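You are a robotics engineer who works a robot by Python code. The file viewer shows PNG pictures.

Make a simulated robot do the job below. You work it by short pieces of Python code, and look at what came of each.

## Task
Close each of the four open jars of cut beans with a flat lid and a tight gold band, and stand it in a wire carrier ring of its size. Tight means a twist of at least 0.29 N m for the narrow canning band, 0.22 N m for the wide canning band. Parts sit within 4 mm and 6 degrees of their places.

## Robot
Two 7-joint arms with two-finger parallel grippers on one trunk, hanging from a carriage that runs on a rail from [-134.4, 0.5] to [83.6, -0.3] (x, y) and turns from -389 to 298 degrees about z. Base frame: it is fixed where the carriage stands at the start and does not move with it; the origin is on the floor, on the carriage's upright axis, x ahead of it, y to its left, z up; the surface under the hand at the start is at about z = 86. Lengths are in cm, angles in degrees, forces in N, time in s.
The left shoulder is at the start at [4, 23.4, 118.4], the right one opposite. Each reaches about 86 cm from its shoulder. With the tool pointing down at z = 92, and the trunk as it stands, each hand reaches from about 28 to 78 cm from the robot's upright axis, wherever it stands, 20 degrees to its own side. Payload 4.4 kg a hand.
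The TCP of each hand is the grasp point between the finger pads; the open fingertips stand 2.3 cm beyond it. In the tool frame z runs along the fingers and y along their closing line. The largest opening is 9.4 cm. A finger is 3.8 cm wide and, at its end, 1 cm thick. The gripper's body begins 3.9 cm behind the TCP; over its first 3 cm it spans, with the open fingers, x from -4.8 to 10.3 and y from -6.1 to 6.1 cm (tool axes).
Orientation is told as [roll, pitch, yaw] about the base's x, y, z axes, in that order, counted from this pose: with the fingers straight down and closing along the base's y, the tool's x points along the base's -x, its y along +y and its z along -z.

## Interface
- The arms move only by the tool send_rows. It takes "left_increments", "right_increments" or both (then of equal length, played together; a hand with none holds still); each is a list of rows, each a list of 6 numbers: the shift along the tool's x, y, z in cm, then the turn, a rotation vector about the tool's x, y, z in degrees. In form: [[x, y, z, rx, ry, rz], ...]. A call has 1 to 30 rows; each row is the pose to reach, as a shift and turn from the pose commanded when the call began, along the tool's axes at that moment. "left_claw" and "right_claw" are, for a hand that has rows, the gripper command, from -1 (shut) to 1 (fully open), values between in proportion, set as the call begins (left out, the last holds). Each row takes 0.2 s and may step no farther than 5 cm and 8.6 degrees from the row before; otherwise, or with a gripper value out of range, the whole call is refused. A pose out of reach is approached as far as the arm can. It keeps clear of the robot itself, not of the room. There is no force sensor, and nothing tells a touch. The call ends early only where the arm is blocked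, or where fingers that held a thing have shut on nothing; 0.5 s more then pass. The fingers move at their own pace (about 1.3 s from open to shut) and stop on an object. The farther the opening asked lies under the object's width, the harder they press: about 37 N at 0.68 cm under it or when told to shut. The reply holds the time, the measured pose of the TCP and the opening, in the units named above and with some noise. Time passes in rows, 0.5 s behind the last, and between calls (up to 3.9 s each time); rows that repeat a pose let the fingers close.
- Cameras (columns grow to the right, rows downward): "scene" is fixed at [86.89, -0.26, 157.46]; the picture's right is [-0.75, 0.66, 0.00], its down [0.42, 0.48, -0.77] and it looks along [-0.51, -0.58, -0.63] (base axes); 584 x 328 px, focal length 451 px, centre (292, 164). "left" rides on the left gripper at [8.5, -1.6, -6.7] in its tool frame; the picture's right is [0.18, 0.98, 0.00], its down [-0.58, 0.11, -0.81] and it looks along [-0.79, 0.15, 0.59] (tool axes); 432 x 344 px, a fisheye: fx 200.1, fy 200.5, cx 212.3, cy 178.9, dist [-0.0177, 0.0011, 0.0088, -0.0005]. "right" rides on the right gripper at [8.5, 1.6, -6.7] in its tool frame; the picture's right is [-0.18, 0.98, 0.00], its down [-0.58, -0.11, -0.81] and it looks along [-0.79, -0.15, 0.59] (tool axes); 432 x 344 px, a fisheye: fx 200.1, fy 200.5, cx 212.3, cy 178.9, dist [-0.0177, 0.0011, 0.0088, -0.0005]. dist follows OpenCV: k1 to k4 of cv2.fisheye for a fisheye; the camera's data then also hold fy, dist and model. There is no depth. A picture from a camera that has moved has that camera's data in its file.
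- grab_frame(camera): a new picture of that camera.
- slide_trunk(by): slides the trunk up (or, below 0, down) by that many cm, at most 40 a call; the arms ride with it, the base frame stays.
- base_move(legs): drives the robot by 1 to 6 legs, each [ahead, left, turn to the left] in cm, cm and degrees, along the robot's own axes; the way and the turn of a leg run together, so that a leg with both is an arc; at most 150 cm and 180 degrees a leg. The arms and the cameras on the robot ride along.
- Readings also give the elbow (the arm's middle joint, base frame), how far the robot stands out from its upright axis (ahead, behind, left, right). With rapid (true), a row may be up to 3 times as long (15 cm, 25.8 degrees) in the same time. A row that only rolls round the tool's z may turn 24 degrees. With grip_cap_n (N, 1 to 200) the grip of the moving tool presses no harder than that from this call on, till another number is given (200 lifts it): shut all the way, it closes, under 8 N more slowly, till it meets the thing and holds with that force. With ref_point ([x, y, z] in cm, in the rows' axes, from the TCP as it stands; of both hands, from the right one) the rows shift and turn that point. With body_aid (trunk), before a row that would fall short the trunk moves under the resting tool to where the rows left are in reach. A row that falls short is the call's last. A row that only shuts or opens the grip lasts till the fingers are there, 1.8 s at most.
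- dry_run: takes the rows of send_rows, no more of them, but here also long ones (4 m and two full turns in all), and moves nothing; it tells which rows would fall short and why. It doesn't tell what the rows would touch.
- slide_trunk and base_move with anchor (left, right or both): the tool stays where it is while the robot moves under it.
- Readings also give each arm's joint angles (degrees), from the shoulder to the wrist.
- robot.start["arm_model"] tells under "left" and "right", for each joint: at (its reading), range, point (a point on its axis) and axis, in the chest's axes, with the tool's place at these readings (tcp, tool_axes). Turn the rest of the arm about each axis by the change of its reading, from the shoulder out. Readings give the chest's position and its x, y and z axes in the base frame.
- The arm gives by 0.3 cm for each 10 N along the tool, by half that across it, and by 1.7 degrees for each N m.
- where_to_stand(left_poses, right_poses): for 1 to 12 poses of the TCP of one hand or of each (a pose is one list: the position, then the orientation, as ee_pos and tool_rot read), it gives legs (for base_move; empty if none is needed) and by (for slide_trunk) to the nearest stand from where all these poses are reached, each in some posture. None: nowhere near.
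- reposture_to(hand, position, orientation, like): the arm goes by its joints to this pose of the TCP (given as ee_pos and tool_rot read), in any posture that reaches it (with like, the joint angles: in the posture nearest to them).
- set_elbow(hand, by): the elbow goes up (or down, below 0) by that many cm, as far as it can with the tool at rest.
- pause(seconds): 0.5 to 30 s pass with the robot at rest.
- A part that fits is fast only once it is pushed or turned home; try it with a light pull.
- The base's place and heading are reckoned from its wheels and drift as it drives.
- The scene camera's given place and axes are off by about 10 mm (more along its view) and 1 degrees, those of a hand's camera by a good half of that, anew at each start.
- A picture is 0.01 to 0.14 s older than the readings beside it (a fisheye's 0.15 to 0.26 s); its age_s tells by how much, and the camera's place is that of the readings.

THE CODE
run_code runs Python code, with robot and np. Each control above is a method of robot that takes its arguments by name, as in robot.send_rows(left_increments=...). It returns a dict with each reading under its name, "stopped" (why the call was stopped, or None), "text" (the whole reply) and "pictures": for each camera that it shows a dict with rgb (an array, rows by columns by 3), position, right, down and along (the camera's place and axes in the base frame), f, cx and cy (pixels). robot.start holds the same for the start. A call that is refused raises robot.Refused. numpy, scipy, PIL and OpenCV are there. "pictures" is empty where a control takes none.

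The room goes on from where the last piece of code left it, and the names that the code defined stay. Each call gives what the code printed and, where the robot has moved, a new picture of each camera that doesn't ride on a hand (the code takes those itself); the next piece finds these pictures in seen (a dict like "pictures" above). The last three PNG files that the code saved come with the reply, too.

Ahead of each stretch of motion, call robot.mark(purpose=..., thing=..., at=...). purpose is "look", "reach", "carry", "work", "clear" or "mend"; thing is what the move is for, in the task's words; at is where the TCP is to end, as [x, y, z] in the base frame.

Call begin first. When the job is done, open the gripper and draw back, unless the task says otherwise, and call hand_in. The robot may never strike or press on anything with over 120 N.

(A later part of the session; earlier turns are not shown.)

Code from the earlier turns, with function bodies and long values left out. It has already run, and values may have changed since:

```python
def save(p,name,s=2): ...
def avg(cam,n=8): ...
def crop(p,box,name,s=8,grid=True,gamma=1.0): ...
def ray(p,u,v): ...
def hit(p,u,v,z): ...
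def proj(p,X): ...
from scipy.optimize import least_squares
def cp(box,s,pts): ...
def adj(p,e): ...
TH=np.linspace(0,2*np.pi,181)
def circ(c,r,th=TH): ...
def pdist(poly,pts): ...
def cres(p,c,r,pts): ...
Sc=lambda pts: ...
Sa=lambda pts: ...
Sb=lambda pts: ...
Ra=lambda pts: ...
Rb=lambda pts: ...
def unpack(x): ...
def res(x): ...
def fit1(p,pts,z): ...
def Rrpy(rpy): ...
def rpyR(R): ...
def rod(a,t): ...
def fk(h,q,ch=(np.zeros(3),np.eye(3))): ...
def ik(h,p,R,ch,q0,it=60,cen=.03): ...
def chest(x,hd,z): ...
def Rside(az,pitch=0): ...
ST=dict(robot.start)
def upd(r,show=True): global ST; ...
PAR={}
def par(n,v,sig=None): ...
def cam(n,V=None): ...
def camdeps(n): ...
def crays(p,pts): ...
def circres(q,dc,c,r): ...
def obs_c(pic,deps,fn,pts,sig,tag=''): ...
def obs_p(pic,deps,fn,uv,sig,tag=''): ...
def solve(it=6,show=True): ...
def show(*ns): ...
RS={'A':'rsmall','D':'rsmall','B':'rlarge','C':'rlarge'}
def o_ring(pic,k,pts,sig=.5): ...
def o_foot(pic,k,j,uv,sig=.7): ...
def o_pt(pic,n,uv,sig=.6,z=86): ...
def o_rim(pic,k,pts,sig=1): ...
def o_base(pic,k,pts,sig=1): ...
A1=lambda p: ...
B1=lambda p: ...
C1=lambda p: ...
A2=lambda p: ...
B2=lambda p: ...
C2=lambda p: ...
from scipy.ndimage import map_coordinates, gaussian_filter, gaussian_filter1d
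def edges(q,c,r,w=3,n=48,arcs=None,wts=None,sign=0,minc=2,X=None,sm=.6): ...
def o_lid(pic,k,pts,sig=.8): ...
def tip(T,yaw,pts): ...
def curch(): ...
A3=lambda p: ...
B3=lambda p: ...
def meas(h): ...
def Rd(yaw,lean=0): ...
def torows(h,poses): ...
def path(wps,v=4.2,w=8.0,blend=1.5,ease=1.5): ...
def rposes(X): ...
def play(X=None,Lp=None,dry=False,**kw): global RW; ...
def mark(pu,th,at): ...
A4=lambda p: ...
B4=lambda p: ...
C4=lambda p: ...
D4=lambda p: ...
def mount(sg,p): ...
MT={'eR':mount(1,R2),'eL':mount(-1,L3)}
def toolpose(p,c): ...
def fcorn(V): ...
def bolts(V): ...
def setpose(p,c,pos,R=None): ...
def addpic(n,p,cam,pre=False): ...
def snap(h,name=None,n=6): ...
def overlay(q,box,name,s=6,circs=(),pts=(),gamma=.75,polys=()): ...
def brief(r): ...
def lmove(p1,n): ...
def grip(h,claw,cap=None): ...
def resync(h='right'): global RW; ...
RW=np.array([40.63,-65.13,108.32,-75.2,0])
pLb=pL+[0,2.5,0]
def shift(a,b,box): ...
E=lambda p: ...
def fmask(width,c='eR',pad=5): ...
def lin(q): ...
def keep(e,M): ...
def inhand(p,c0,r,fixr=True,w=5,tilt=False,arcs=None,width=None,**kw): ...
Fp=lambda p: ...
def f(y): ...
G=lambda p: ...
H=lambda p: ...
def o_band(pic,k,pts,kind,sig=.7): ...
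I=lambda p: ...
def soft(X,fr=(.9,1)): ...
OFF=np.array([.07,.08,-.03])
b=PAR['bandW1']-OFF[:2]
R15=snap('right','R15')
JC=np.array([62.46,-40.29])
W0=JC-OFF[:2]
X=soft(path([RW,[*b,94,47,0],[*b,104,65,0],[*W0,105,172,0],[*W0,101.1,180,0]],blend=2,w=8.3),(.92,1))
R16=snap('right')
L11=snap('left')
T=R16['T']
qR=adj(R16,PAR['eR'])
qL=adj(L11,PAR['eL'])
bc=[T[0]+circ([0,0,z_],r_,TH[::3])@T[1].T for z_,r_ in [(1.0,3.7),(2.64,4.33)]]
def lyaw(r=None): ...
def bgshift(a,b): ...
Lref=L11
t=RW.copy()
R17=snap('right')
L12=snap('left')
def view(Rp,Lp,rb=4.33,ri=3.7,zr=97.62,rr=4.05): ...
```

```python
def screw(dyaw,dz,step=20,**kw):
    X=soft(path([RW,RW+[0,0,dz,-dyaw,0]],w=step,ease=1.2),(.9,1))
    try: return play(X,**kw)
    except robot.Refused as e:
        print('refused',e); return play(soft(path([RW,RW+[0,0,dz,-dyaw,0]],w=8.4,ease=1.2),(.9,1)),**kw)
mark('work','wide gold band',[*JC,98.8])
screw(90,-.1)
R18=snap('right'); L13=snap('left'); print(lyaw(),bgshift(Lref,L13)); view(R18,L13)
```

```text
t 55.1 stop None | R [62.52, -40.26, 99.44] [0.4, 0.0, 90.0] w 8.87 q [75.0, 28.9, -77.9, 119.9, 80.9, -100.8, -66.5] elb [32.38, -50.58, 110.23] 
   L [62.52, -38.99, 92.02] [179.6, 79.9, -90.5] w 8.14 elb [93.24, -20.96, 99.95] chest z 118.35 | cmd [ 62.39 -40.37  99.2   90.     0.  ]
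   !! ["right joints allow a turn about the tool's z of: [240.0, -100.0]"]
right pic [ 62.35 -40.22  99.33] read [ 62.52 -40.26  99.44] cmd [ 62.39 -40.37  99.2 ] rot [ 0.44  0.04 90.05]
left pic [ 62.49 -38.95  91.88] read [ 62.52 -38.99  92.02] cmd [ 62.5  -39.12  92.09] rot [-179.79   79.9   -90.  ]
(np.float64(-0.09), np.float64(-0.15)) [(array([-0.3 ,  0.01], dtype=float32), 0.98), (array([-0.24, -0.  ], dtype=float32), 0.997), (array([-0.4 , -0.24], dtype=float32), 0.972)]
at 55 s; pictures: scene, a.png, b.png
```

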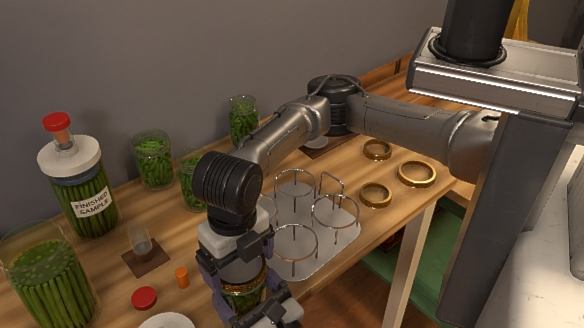

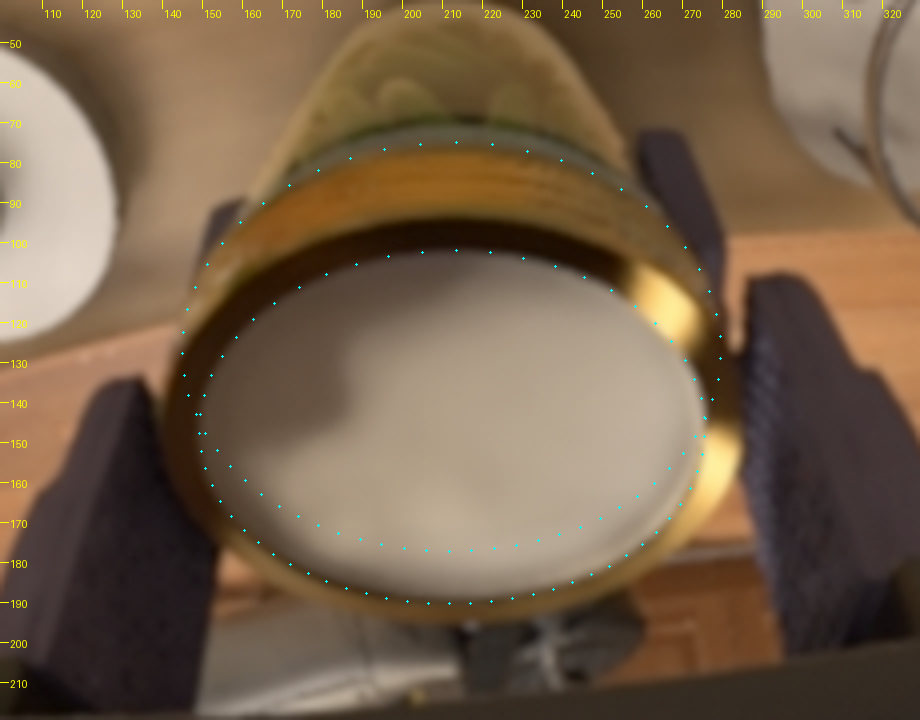

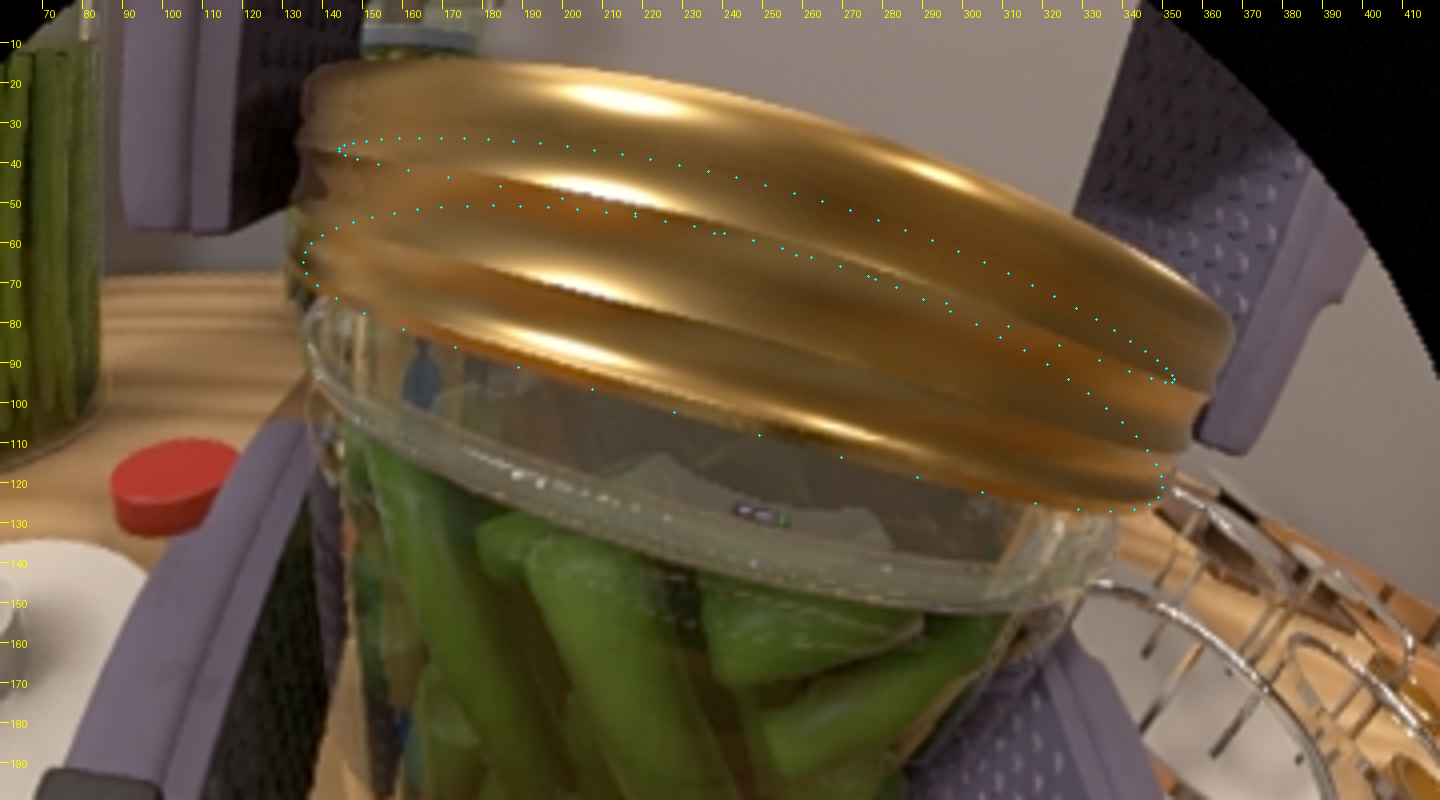

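```python
def bandz(Lp,rb,z0):
    """height of the band's lower edge, seen from the left hand"""
    q=adj(Lp,PAR['eL']); out=[]
    for a in (65,90,115):
        zs=np.arange(z0-.7,z0+.7,.005); P_=np.c_[np.full(len(zs),JC[0]+rb*np.cos(np.radians(a))),np.full(len(zs),JC[1]+rb*np.sin(np.radians(a))),zs]
        U=proj(q,P_)[:,::-1].T; c=[map_coordinates(q['f64'][...,k],U,order=1) for k in range(3)]
        g=gaussian_filter1d((c[0]-c[2])/(c[0]+c[2]+10),6,order=1); out.append(round(zs[g.argmax()],2))
    return out
def jarshift(a,b):
    try: return shift(a,b,(185,140,250,200))
    except Exception: return None
print(bandz(L13,4.35,96.8))
screw(180,-.22)
R19=snap('right'); L14=snap('left'); print(lyaw(),bgshift(Lref,L14),'jar',jarshift(Lref,L14),bandz(L14,4.35,96.6)); view(R19,L14)
```

```text
[np.float64(96.93), np.float64(96.68), np.float64(96.67)]
t 57.7 stop None | R [62.54, -40.29, 99.03] [0.4, 0.1, -89.6] w 8.87 q [75.4, 29.4, -79.1, 120.2, 80.7, -99.1, 113.1] elb [31.89, -50.41, 110.44] 
   L [62.54, -39.01, 92.03] [-179.8, 80.2, -90.5] w 8.14 elb [93.72, -21.18, 100.22] chest z 118.58 | cmd [ 62.39 -40.37  98.98 -90.     0.  ]
   !! ["right joints allow a turn about the tool's z of: [60.0, -280.0]"]
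right pic [ 62.32 -40.15  99.03] read [ 62.54 -40.29  99.03] cmd [ 62.39 -40.37  98.98] rot [  0.36   0.1  -89.48]
left pic [ 62.49 -39.11  92.14] read [ 62.54 -39.01  92.03] cmd [ 62.5  -39.12  92.09] rot [-179.37   80.07  -90.05]
(np.float64(-0.7), np.float64(-0.76)) [(array([-1.68,  0.38], dtype=float32), 0.959), (array([-0.94,  0.86], dtype=float32), 0.998), (array([-1.14, -1.36], dtype=float32), 0.984)] jar (array([-0.17,  0.07], dtype=float32), 0.987) [np.float64(96.7), np.float64(96.42), np.float64(96.45)]
at 58 s; pictures: scene, a.png, b.png
```

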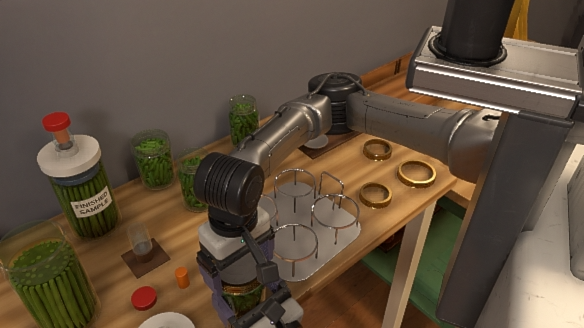

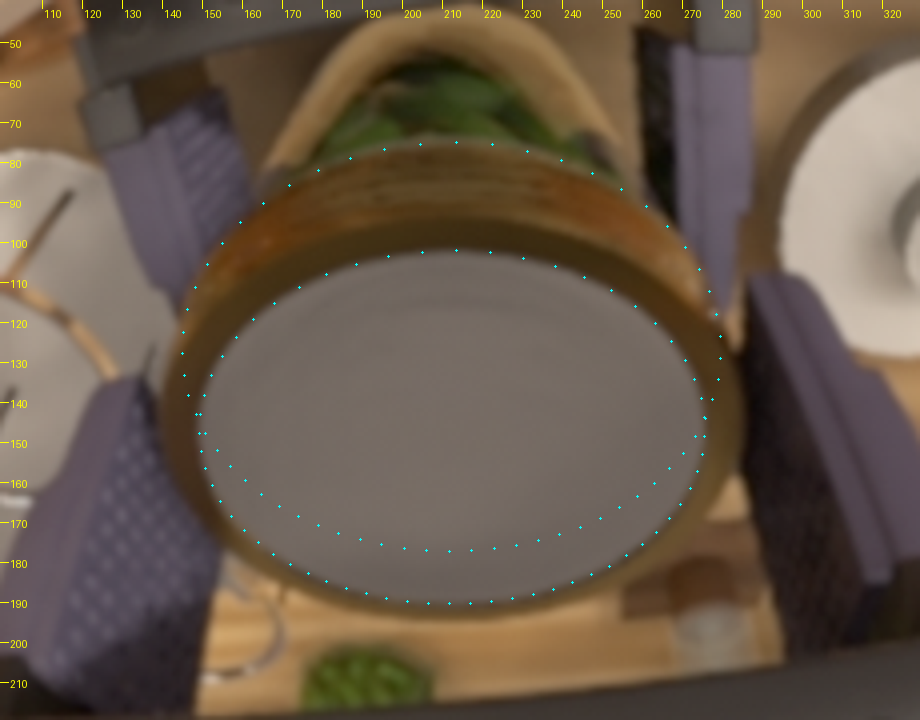

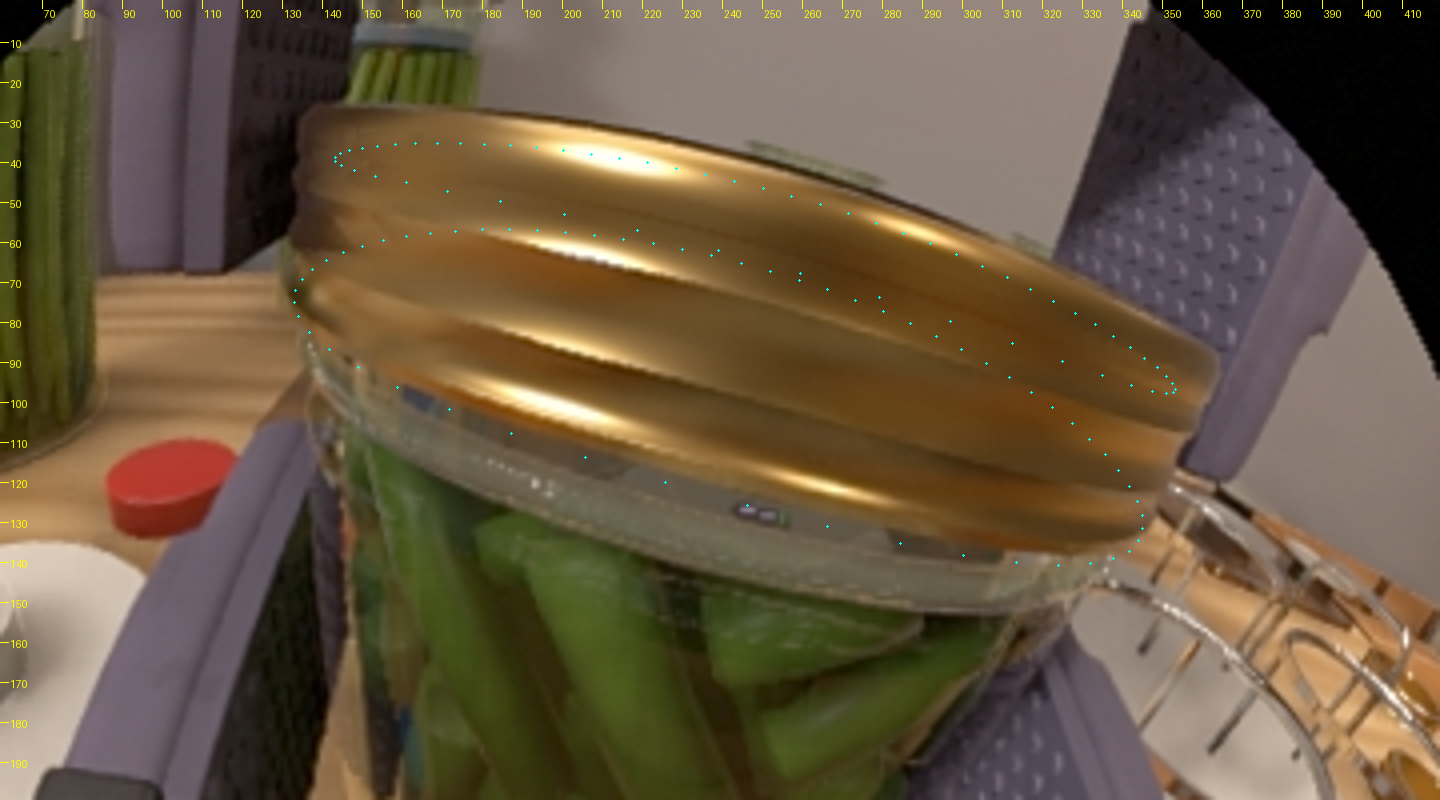

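```python
def status(Lp,rb=4.35,z0=96.6):
    ry=(ST['right_tool_rot'][2]-RW[3]+180)%360-180
    print('right lag',round(ry,2),'left yaw',[float(x) for x in lyaw()],'bg',[None if s is None else s[0].tolist() for s in bgshift(Lref,Lp)],'jar',jarshift(Lref,Lp),'band z',[float(x) for x in bandz(Lp,rb,z0)])
screw(15,-.02,step=6)
R20=snap('right'); L15=snap('left'); status(L15); view(R20,L15)
```

```text
t 58.8 stop None | R [62.48, -40.43, 98.99] [0.1, -0.2, -104.6] w 8.86 q [75.4, 29.3, -79.2, 120.0, 80.6, -99.3, 128.2] elb [31.89, -50.41, 110.44] 
   L [62.51, -39.01, 92.02] [179.8, 80.0, -91.0] w 8.14 elb [93.72, -21.18, 100.22] chest z 118.61 | cmd [  62.39  -40.37   98.96 -105.      0.  ]
   !! ["right joints allow a turn about the tool's z of: [40.0, -300.0]"]
right pic [ 62.25 -40.31  98.98] read [ 62.48 -40.43  98.99] cmd [ 62.39 -40.37  98.96] rot [   0.02   -0.05 -104.72]
left pic [ 62.45 -39.1   92.14] read [ 62.51 -39.01  92.02] cmd [ 62.5  -39.12  92.09] rot [-179.69   80.09  -90.38]
right lag 0.4 left yaw [-0.8, -0.78] bg [[-2.3399999141693115, 0.7200000286102295], [-1.4600000381469727, 1.2400000095367432], [-1.340000033378601, -1.8200000524520874]] jar (array([-0.28,  0.21], dtype=float32), 0.985) band z [96.68, 96.41, 96.44]
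at 59 s; pictures: scene, a.png, b.png
```

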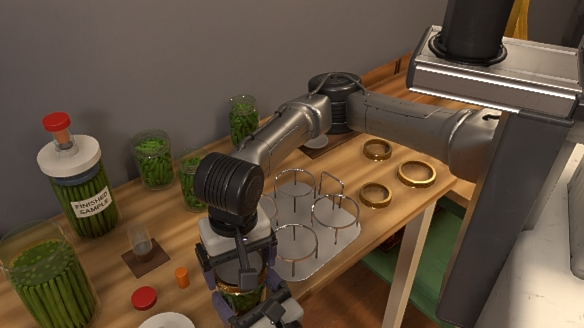

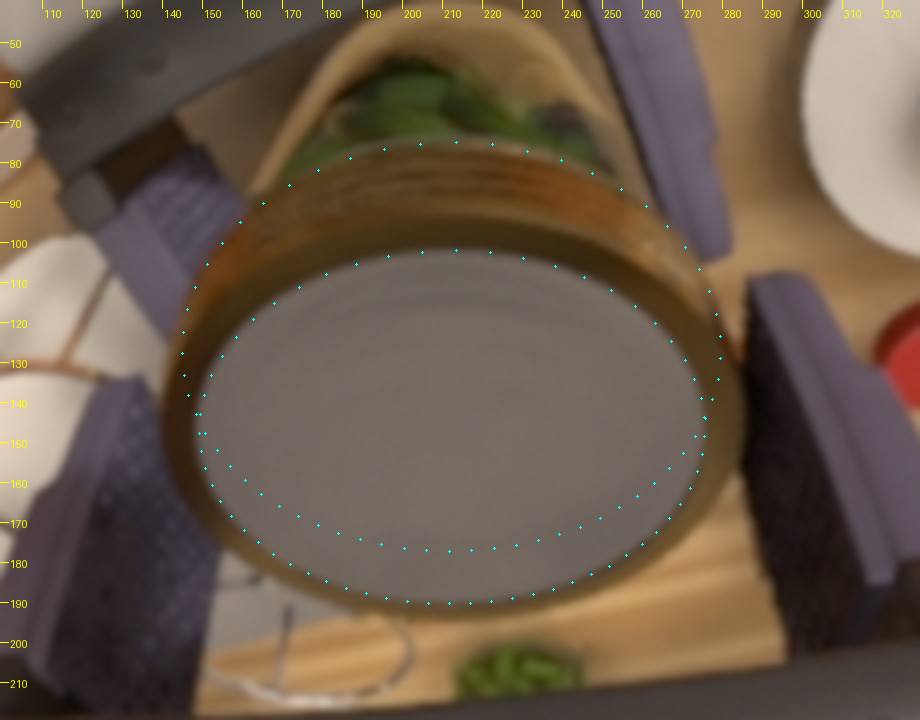

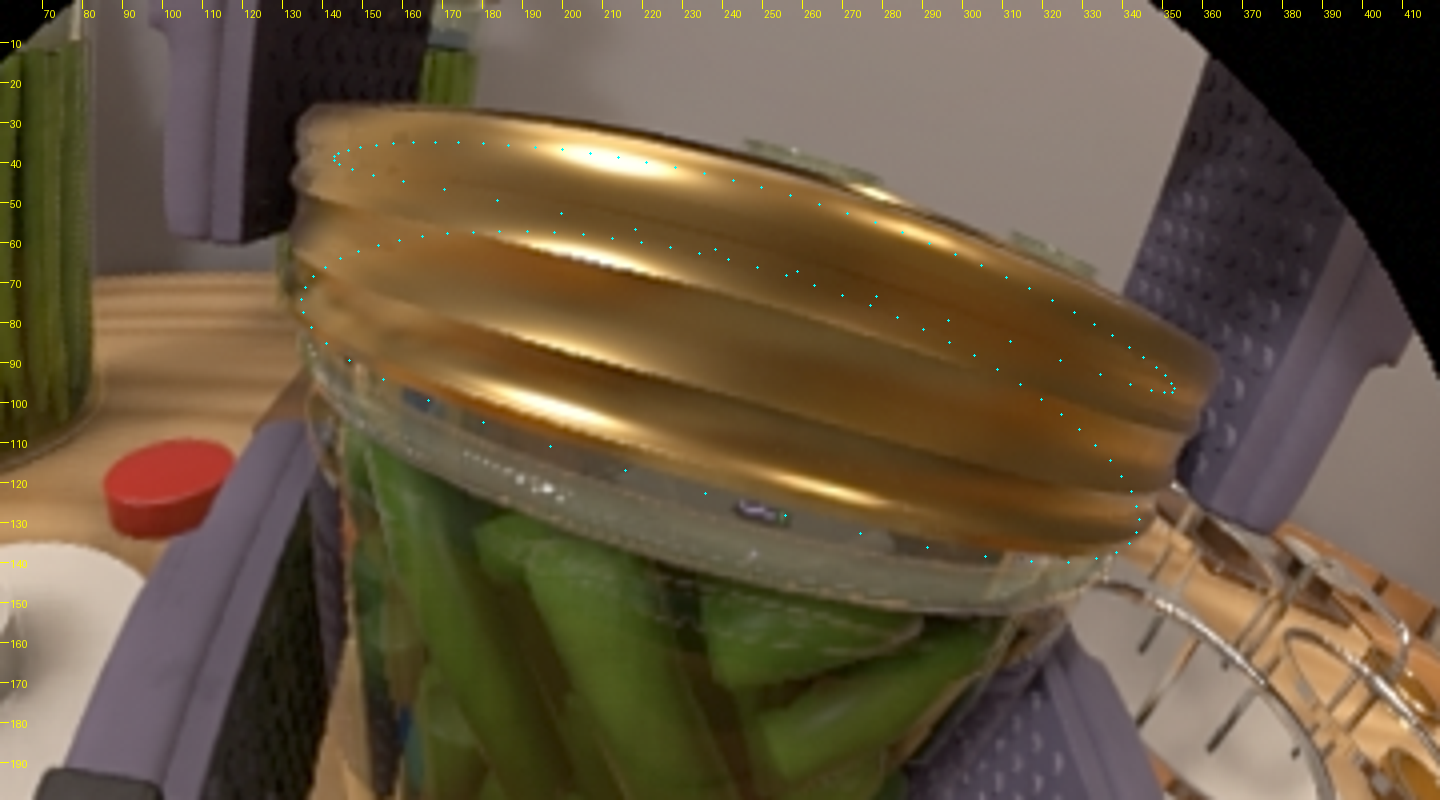

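```python
def cmpband(a,b):
    for n,box in dict(top=(190,22,240,40),mid=(200,55,290,100),bot=(195,108,240,125),beans=(185,140,250,200)).items():
        try: print(n,shift(a,b,box),end='; ')
        except Exception: print(n,None,end='; ')
    print()
cmpband(L14,L15)
screw(15,-.02,step=5,right_claw=-1.0,grip_cap_n=30)
R21=snap('right'); L16=snap('left'); status(L16); cmpband(L15,L16); view(R21,L16)
```

```text
top (array([-1.32,  0.14], dtype=float32), 0.986); mid (array([-0.26,  0.46], dtype=float32), 0.987); bot (array([-1.11, -0.01], dtype=float32), 0.974); beans (array([-0.11,  0.15], dtype=float32), 0.997); 
t 60.1 stop None | R [62.43, -40.34, 98.91] [-0.2, -0.2, -118.2] w 8.73 q [74.6, 29.1, -78.3, 120.0, 80.4, -100.3, 141.6] elb [31.85, -50.25, 110.11] 
   L [62.53, -39.0, 92.02] [179.6, 80.1, -92.8] w 8.17 elb [93.89, -21.01, 100.67] chest z 118.61 | cmd [  62.39  -40.37   98.94 -120.      0.  ]
   !! ["right joints allow a turn about the tool's z of: [30.0, -310.0]"]
right pic [ 62.28 -40.24  98.92] read [ 62.43 -40.34  98.91] cmd [ 62.39 -40.37  98.94] rot [  -0.15   -0.02 -118.19]
left pic [ 62.36 -39.11  91.96] read [ 62.53 -39.    92.02] cmd [ 62.5  -39.12  92.09] rot [-179.97   80.09  -92.3 ]
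right lag 1.8 left yaw [-2.39, -2.43] bg [[-7.0, 2.2100000381469727], [-4.510000228881836, 3.740000009536743], [-4.570000171661377, -5.510000228881836]] jar (array([-2.63,  1.36], dtype=float32), 0.977) band z [96.61, 96.55, 96.31]
top (array([-1.09,  0.04], dtype=float32), 0.991); mid (array([1.2 , 1.21], dtype=float32), 0.989); bot (array([-1.55,  0.91], dtype=float32), 0.976); beans (array([-2.32,  1.17], dtype=float32), 0.986);
at 60 s; pictures: scene, a.png, b.png
```

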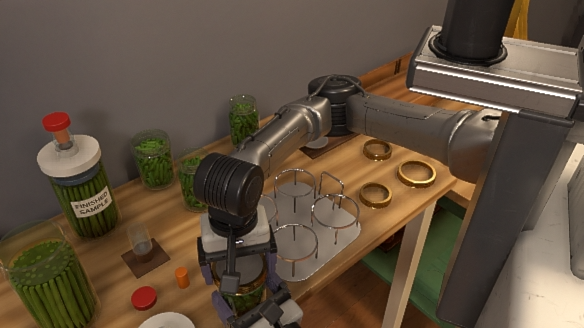

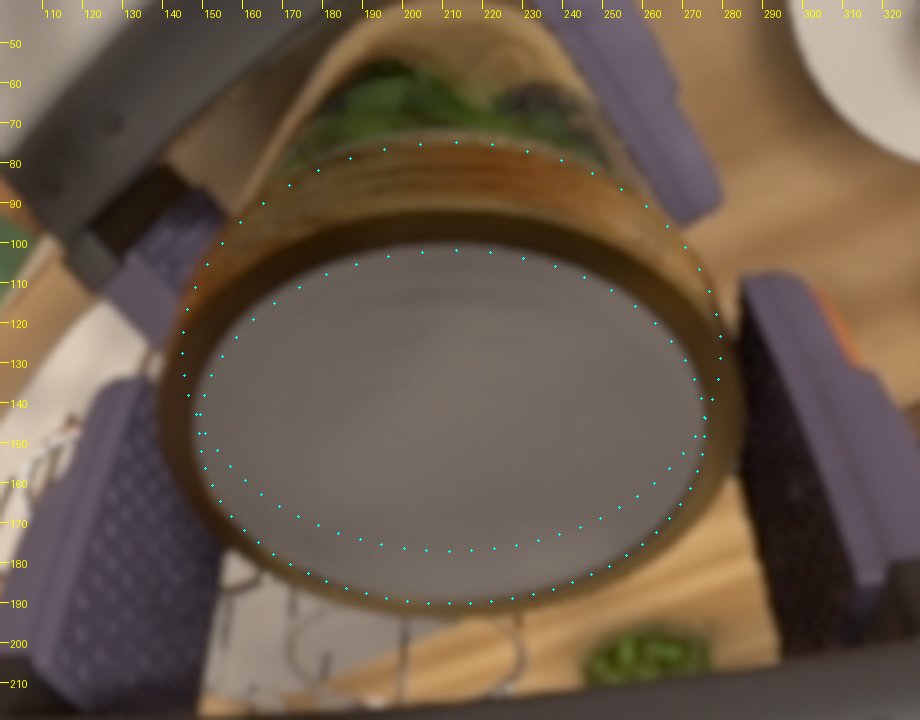

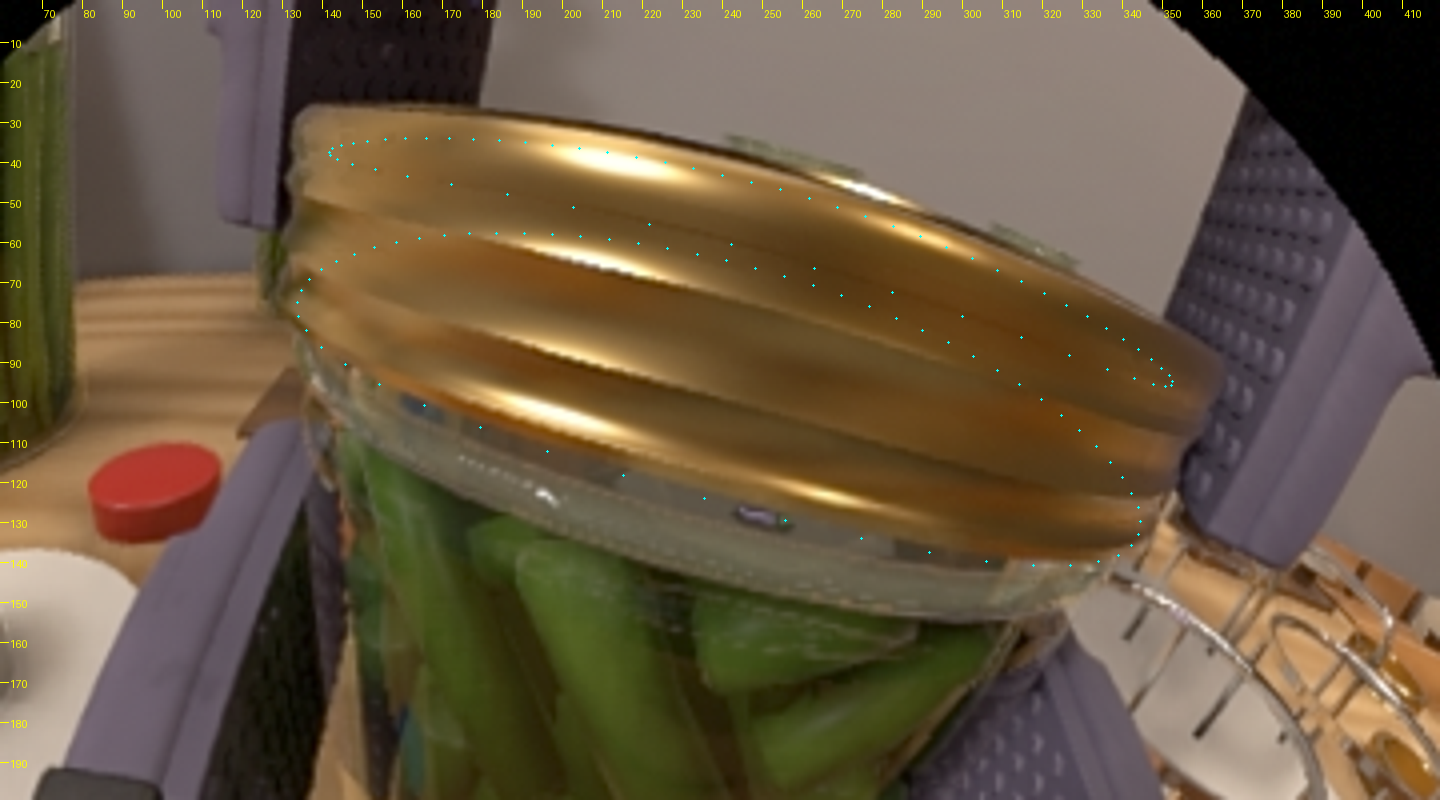

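```python
mark('clear','closed wide jar',pLb)
grip('left',1)
mark('carry','closed wide jar',[*PAR['ringC'],99.3])
X=np.array([RW+[0,0,dz,0,0] for dz in (.03,.15,.6,1.2,1.55,1.6)])
play(X,lmove(pLb,len(X)),right_claw=-1.0,grip_cap_n=200)
R22=snap('right'); L17=snap('left'); view(R22,L17); print(shift(R21,R22,(170,80,260,115)))
```

```text
t 61.1 stop None | R [62.6, -40.33, 98.94] [-0.1, -0.1, -120.7] w 8.72 q [74.5, 29.0, -78.2, 119.8, 80.3, -100.4, 144.1] elb [31.93, -50.13, 110.14] 
   L [62.53, -39.0, 92.01] [179.6, 80.1, -90.3] w 9.41 elb [93.14, -20.74, 100.16] chest z 118.61 | cmd [  62.39  -40.37   98.94 -120.      0.  ]
t 62.6 stop None | R [62.43, -40.37, 100.52] [-0.2, -0.1, -120.2] w 8.71 q [77.2, 29.1, -78.4, 120.1, 83.0, -100.2, 144.2] elb [31.85, -50.84, 111.49] 
   L [62.54, -36.72, 92.16] [179.4, 80.1, -90.3] w 9.41 elb [93.73, -20.31, 99.2] chest z 118.6 | cmd [  62.39  -40.37  100.54 -120.      0.  ]
   !! ["right joints allow a turn about the tool's z of: [30.0, -310.0]"]
right pic [ 62.49 -40.36 100.61] read [ 62.43 -40.37 100.52] cmd [ 62.39 -40.37 100.54] rot [  -0.24   -0.11 -120.11]
left pic [ 62.32 -36.55  92.08] read [ 62.54 -36.72  92.16] cmd [ 62.5  -36.62  92.09] rot [179.46  80.05 -90.31]
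(array([-0.64, -0.8 ], dtype=float32), 0.971)
at 63 s; pictures: scene, a.png, b.png
```

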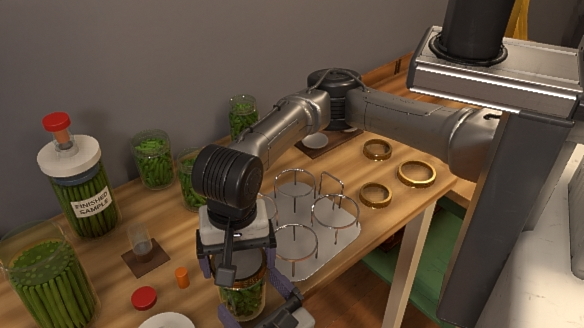

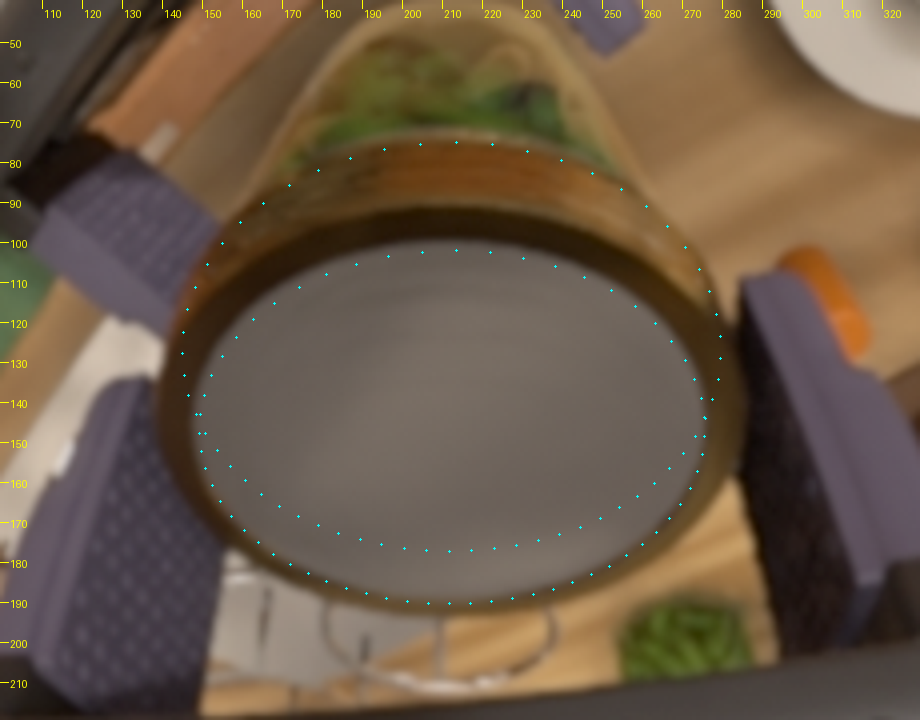

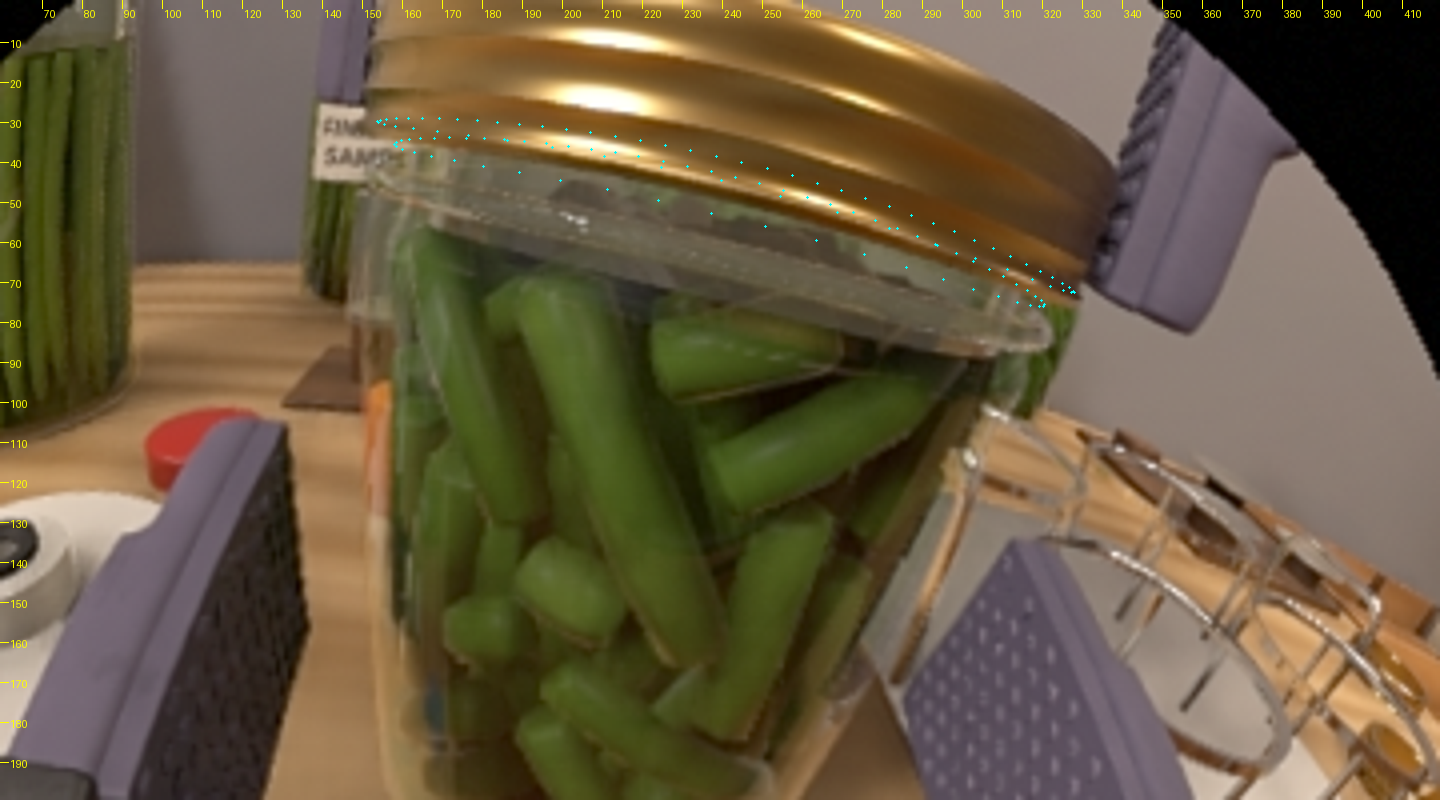

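```python
def bandxy(p,ri,z=1.0):
    q=dict(adj(MT['eR'],PAR['eR']),f64=p['f64'],rgb=p['rgb']); x=np.zeros(2)
    for w_ in (5,2.5):
        e=edges(q,[*x,z],ri,w_,60,arcs=[(-100,100)],wts=[-.3,0,1],sign=-1,minc=1)
        s_=least_squares(lambda y:cres(q,[*y,z],ri,e),x,loss='soft_l1',f_scale=.5); x=s_.x
    print('band in hand',x.round(2),len(e),np.median(np.abs(s_.fun)).round(2)); return x
for p_ in (R15,R18,R19,R21): bandxy(p_,3.7)
ox=bandxy(R22,3.7)
c=PAR['ringC']-OFF[:2]-(Rd(-90)@[ox[0],0,0])[:2]; print(c)
X=soft(path([RW,[*RW[:2],108.7,-117,0],[*c,108.7,-90,0],[*c,105,-90,0]],v=3,blend=1.5,ease=2)); play(X,dry=True); play(X)
R23=snap('right'); L18=snap('left'); S3=avg('scene',6); bandxy(R23,3.7)
def ringview(Rp,Lp,Sp,ox,hj,rbase):
    T=Rp['T']; jb=[T[0]+circ([ox[0],0,hj-.4],rbase,TH[::3])@T[1].T]; cs=[([*PAR['ring'+k],PAR['zr'][0]],PAR[RS[k]][0]) for k in 'ABCD']
    overlay(adj(Rp,PAR['eR']),(100,0,400,200),'a.png',4,cs,polys=jb)
    overlay(adj(Lp,PAR['eL']),(260,40,432,240),'b.png',5,cs,polys=jb)
    overlay(adj(Sp,PAR['eS']),(215,110,385,290),'c.png',6,cs,polys=jb)
ringview(R23,L18,S3,ox,12.94,3.6)
```

```text
band in hand [-0.04  0.01] 22 0.18
band in hand [0.   0.01] 33 0.14
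band in hand [ 0.   -0.01] 34 0.1
band in hand [ 0.12 -0.03] 34 0.19
band in hand [ 0.15 -0.02] 34 0.18
[ 37.17114594 -43.28750447]
every row is in reach
t 65.9 stop None | R [37.3, -43.14, 105.03] [-0.1, 0.2, -90.1] w 8.7 q [80.7, 75.3, -74.3, 140.0, 93.8, -96.3, 89.5] elb [5.11, -39.83, 117.62] 
   L [62.56, -36.64, 92.04] [179.6, 80.1, -90.3] w 9.41 elb [93.58, -20.39, 99.7] chest z 118.65 | cmd [ 37.17 -43.29 105.   -90.     0.  ]
   !! ["right joints allow a turn about the tool's z of: [80.0, -260.0]"]
right pic [ 37.22 -43.25 105.02] read [ 37.3  -43.14 105.03] cmd [ 37.17 -43.29 105.  ] rot [ -0.1    0.13 -90.09]
left pic [ 62.38 -36.51  92.13] read [ 62.56 -36.64  92.04] cmd [ 62.5  -36.62  92.09] rot [179.64  80.05 -90.12]
band in hand [ 0.15 -0.02] 34 0.19
at 66 s; pictures: scene, a.png, b.png, c.png
```

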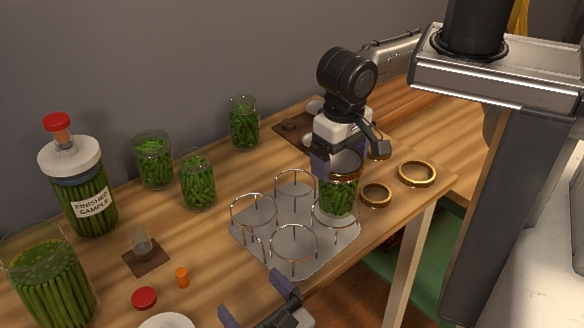

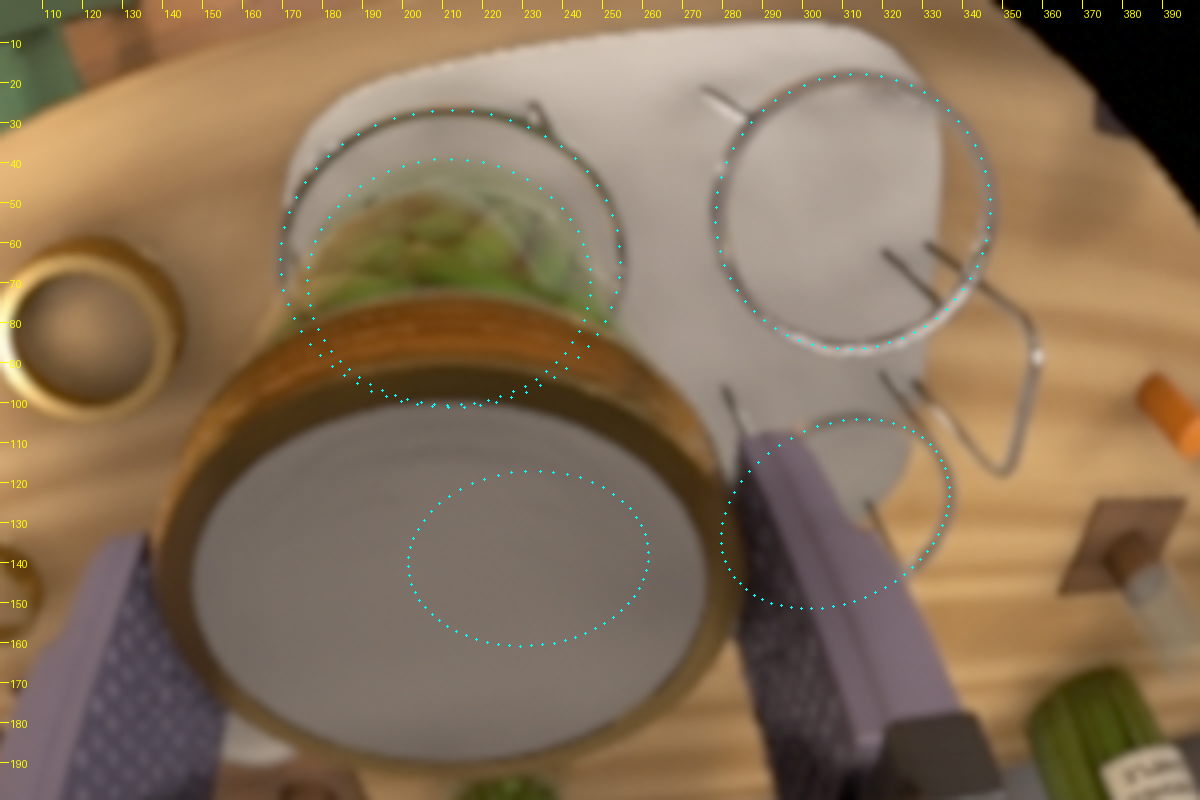

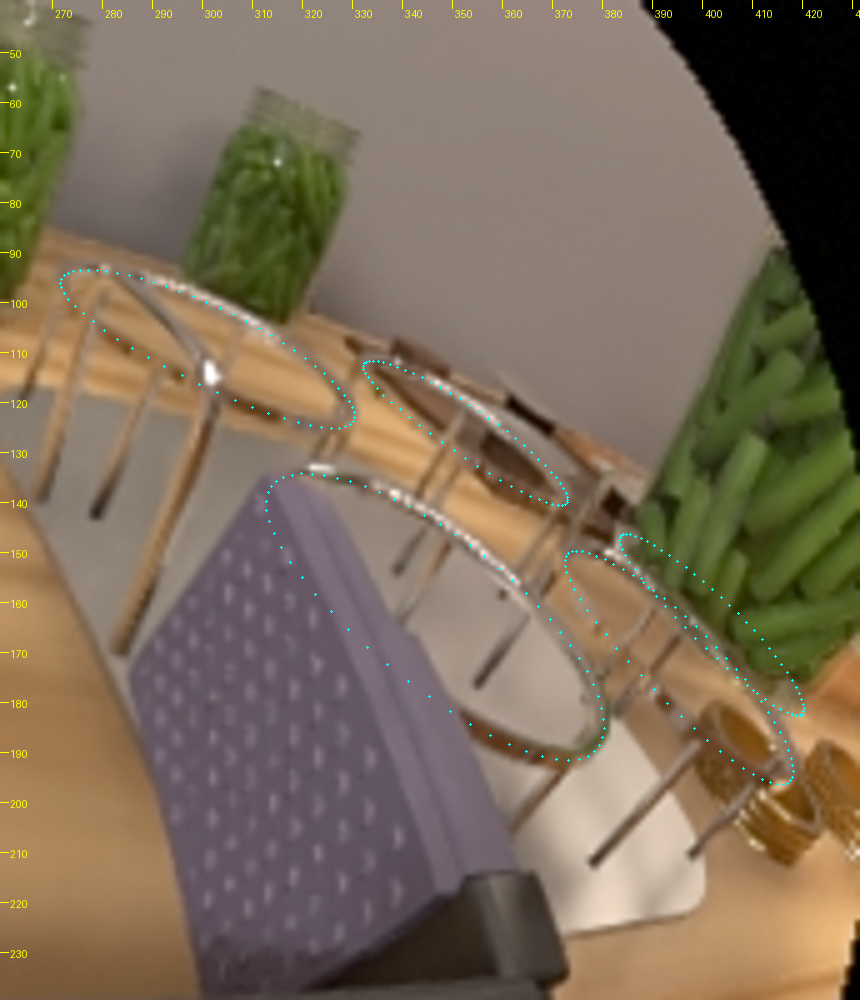

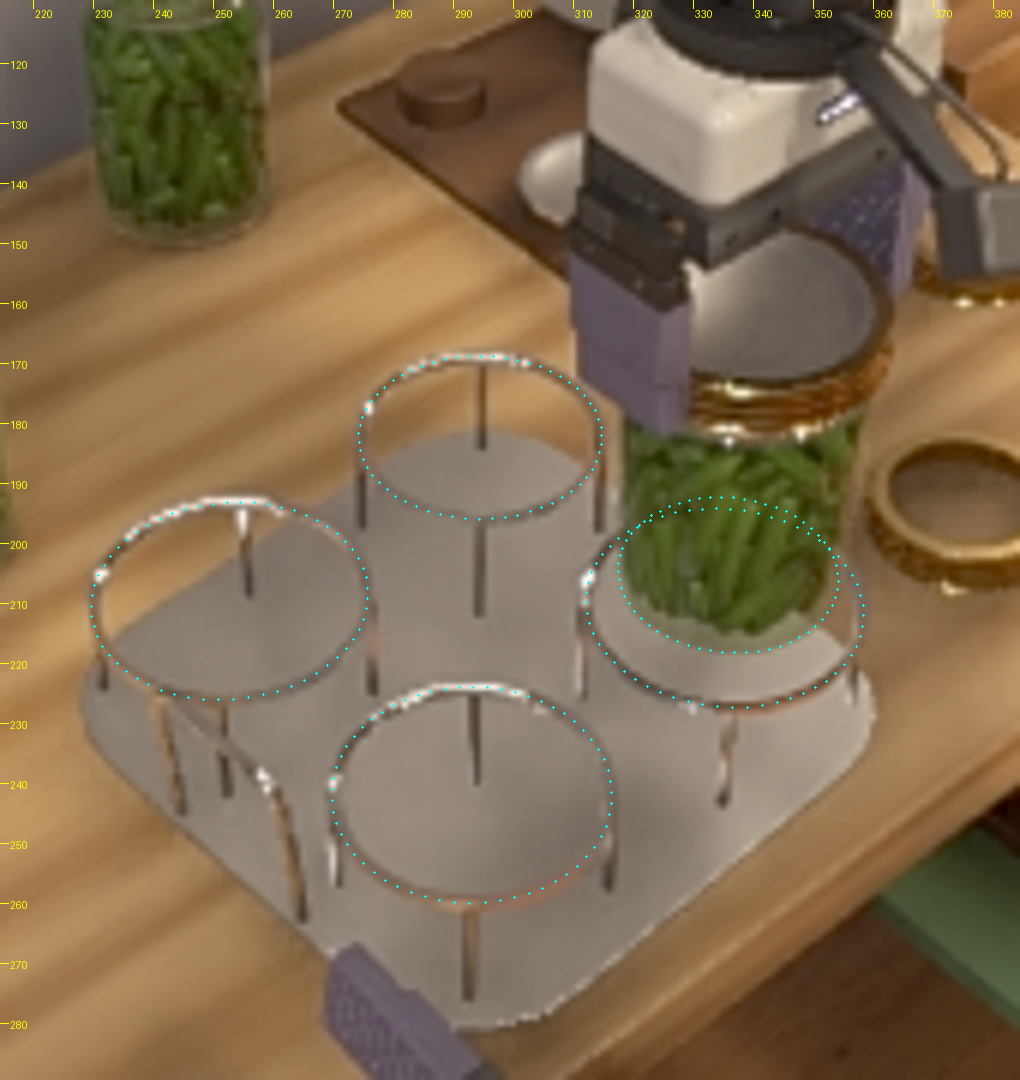

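```python
t=RW+[.02,-.02,0,0,0]; t[2]=99.15
play(np.array([t+[0,0,dz,0,0] for dz in (5.2,4,2.7,1.5,.7,.25,.05,0)]))
R24=snap('right'); L19=snap('left'); S4=avg('scene',6); bandxy(R24,3.7); ringview(R24,L19,S4,ox,12.94,3.6)
```

```text
t 67.7 stop None | R [37.25, -43.21, 99.23] [-0.2, 0.1, -90.3] w 8.7 q [73.3, 75.3, -78.4, 139.8, 83.9, -90.5, 89.0] elb [4.73, -39.69, 115.71] 
   L [62.53, -36.67, 92.05] [179.5, 80.1, -90.4] w 9.41 elb [93.58, -20.39, 99.7] chest z 118.67 | cmd [ 37.19 -43.31  99.15 -90.     0.  ]
   !! ["right joints allow a turn about the tool's z of: [80.0, -260.0]"]
right pic [ 37.11 -43.2   99.26] read [ 37.25 -43.21  99.23] cmd [ 37.19 -43.31  99.15] rot [ -0.2    0.11 -90.09]
left pic [ 62.34 -36.54  92.13] read [ 62.53 -36.67  92.05] cmd [ 62.5  -36.62  92.09] rot [179.52  80.03 -90.24]
band in hand [ 0.14 -0.02] 34 0.21
at 68 s; pictures: scene, a.png, b.png, c.png
```

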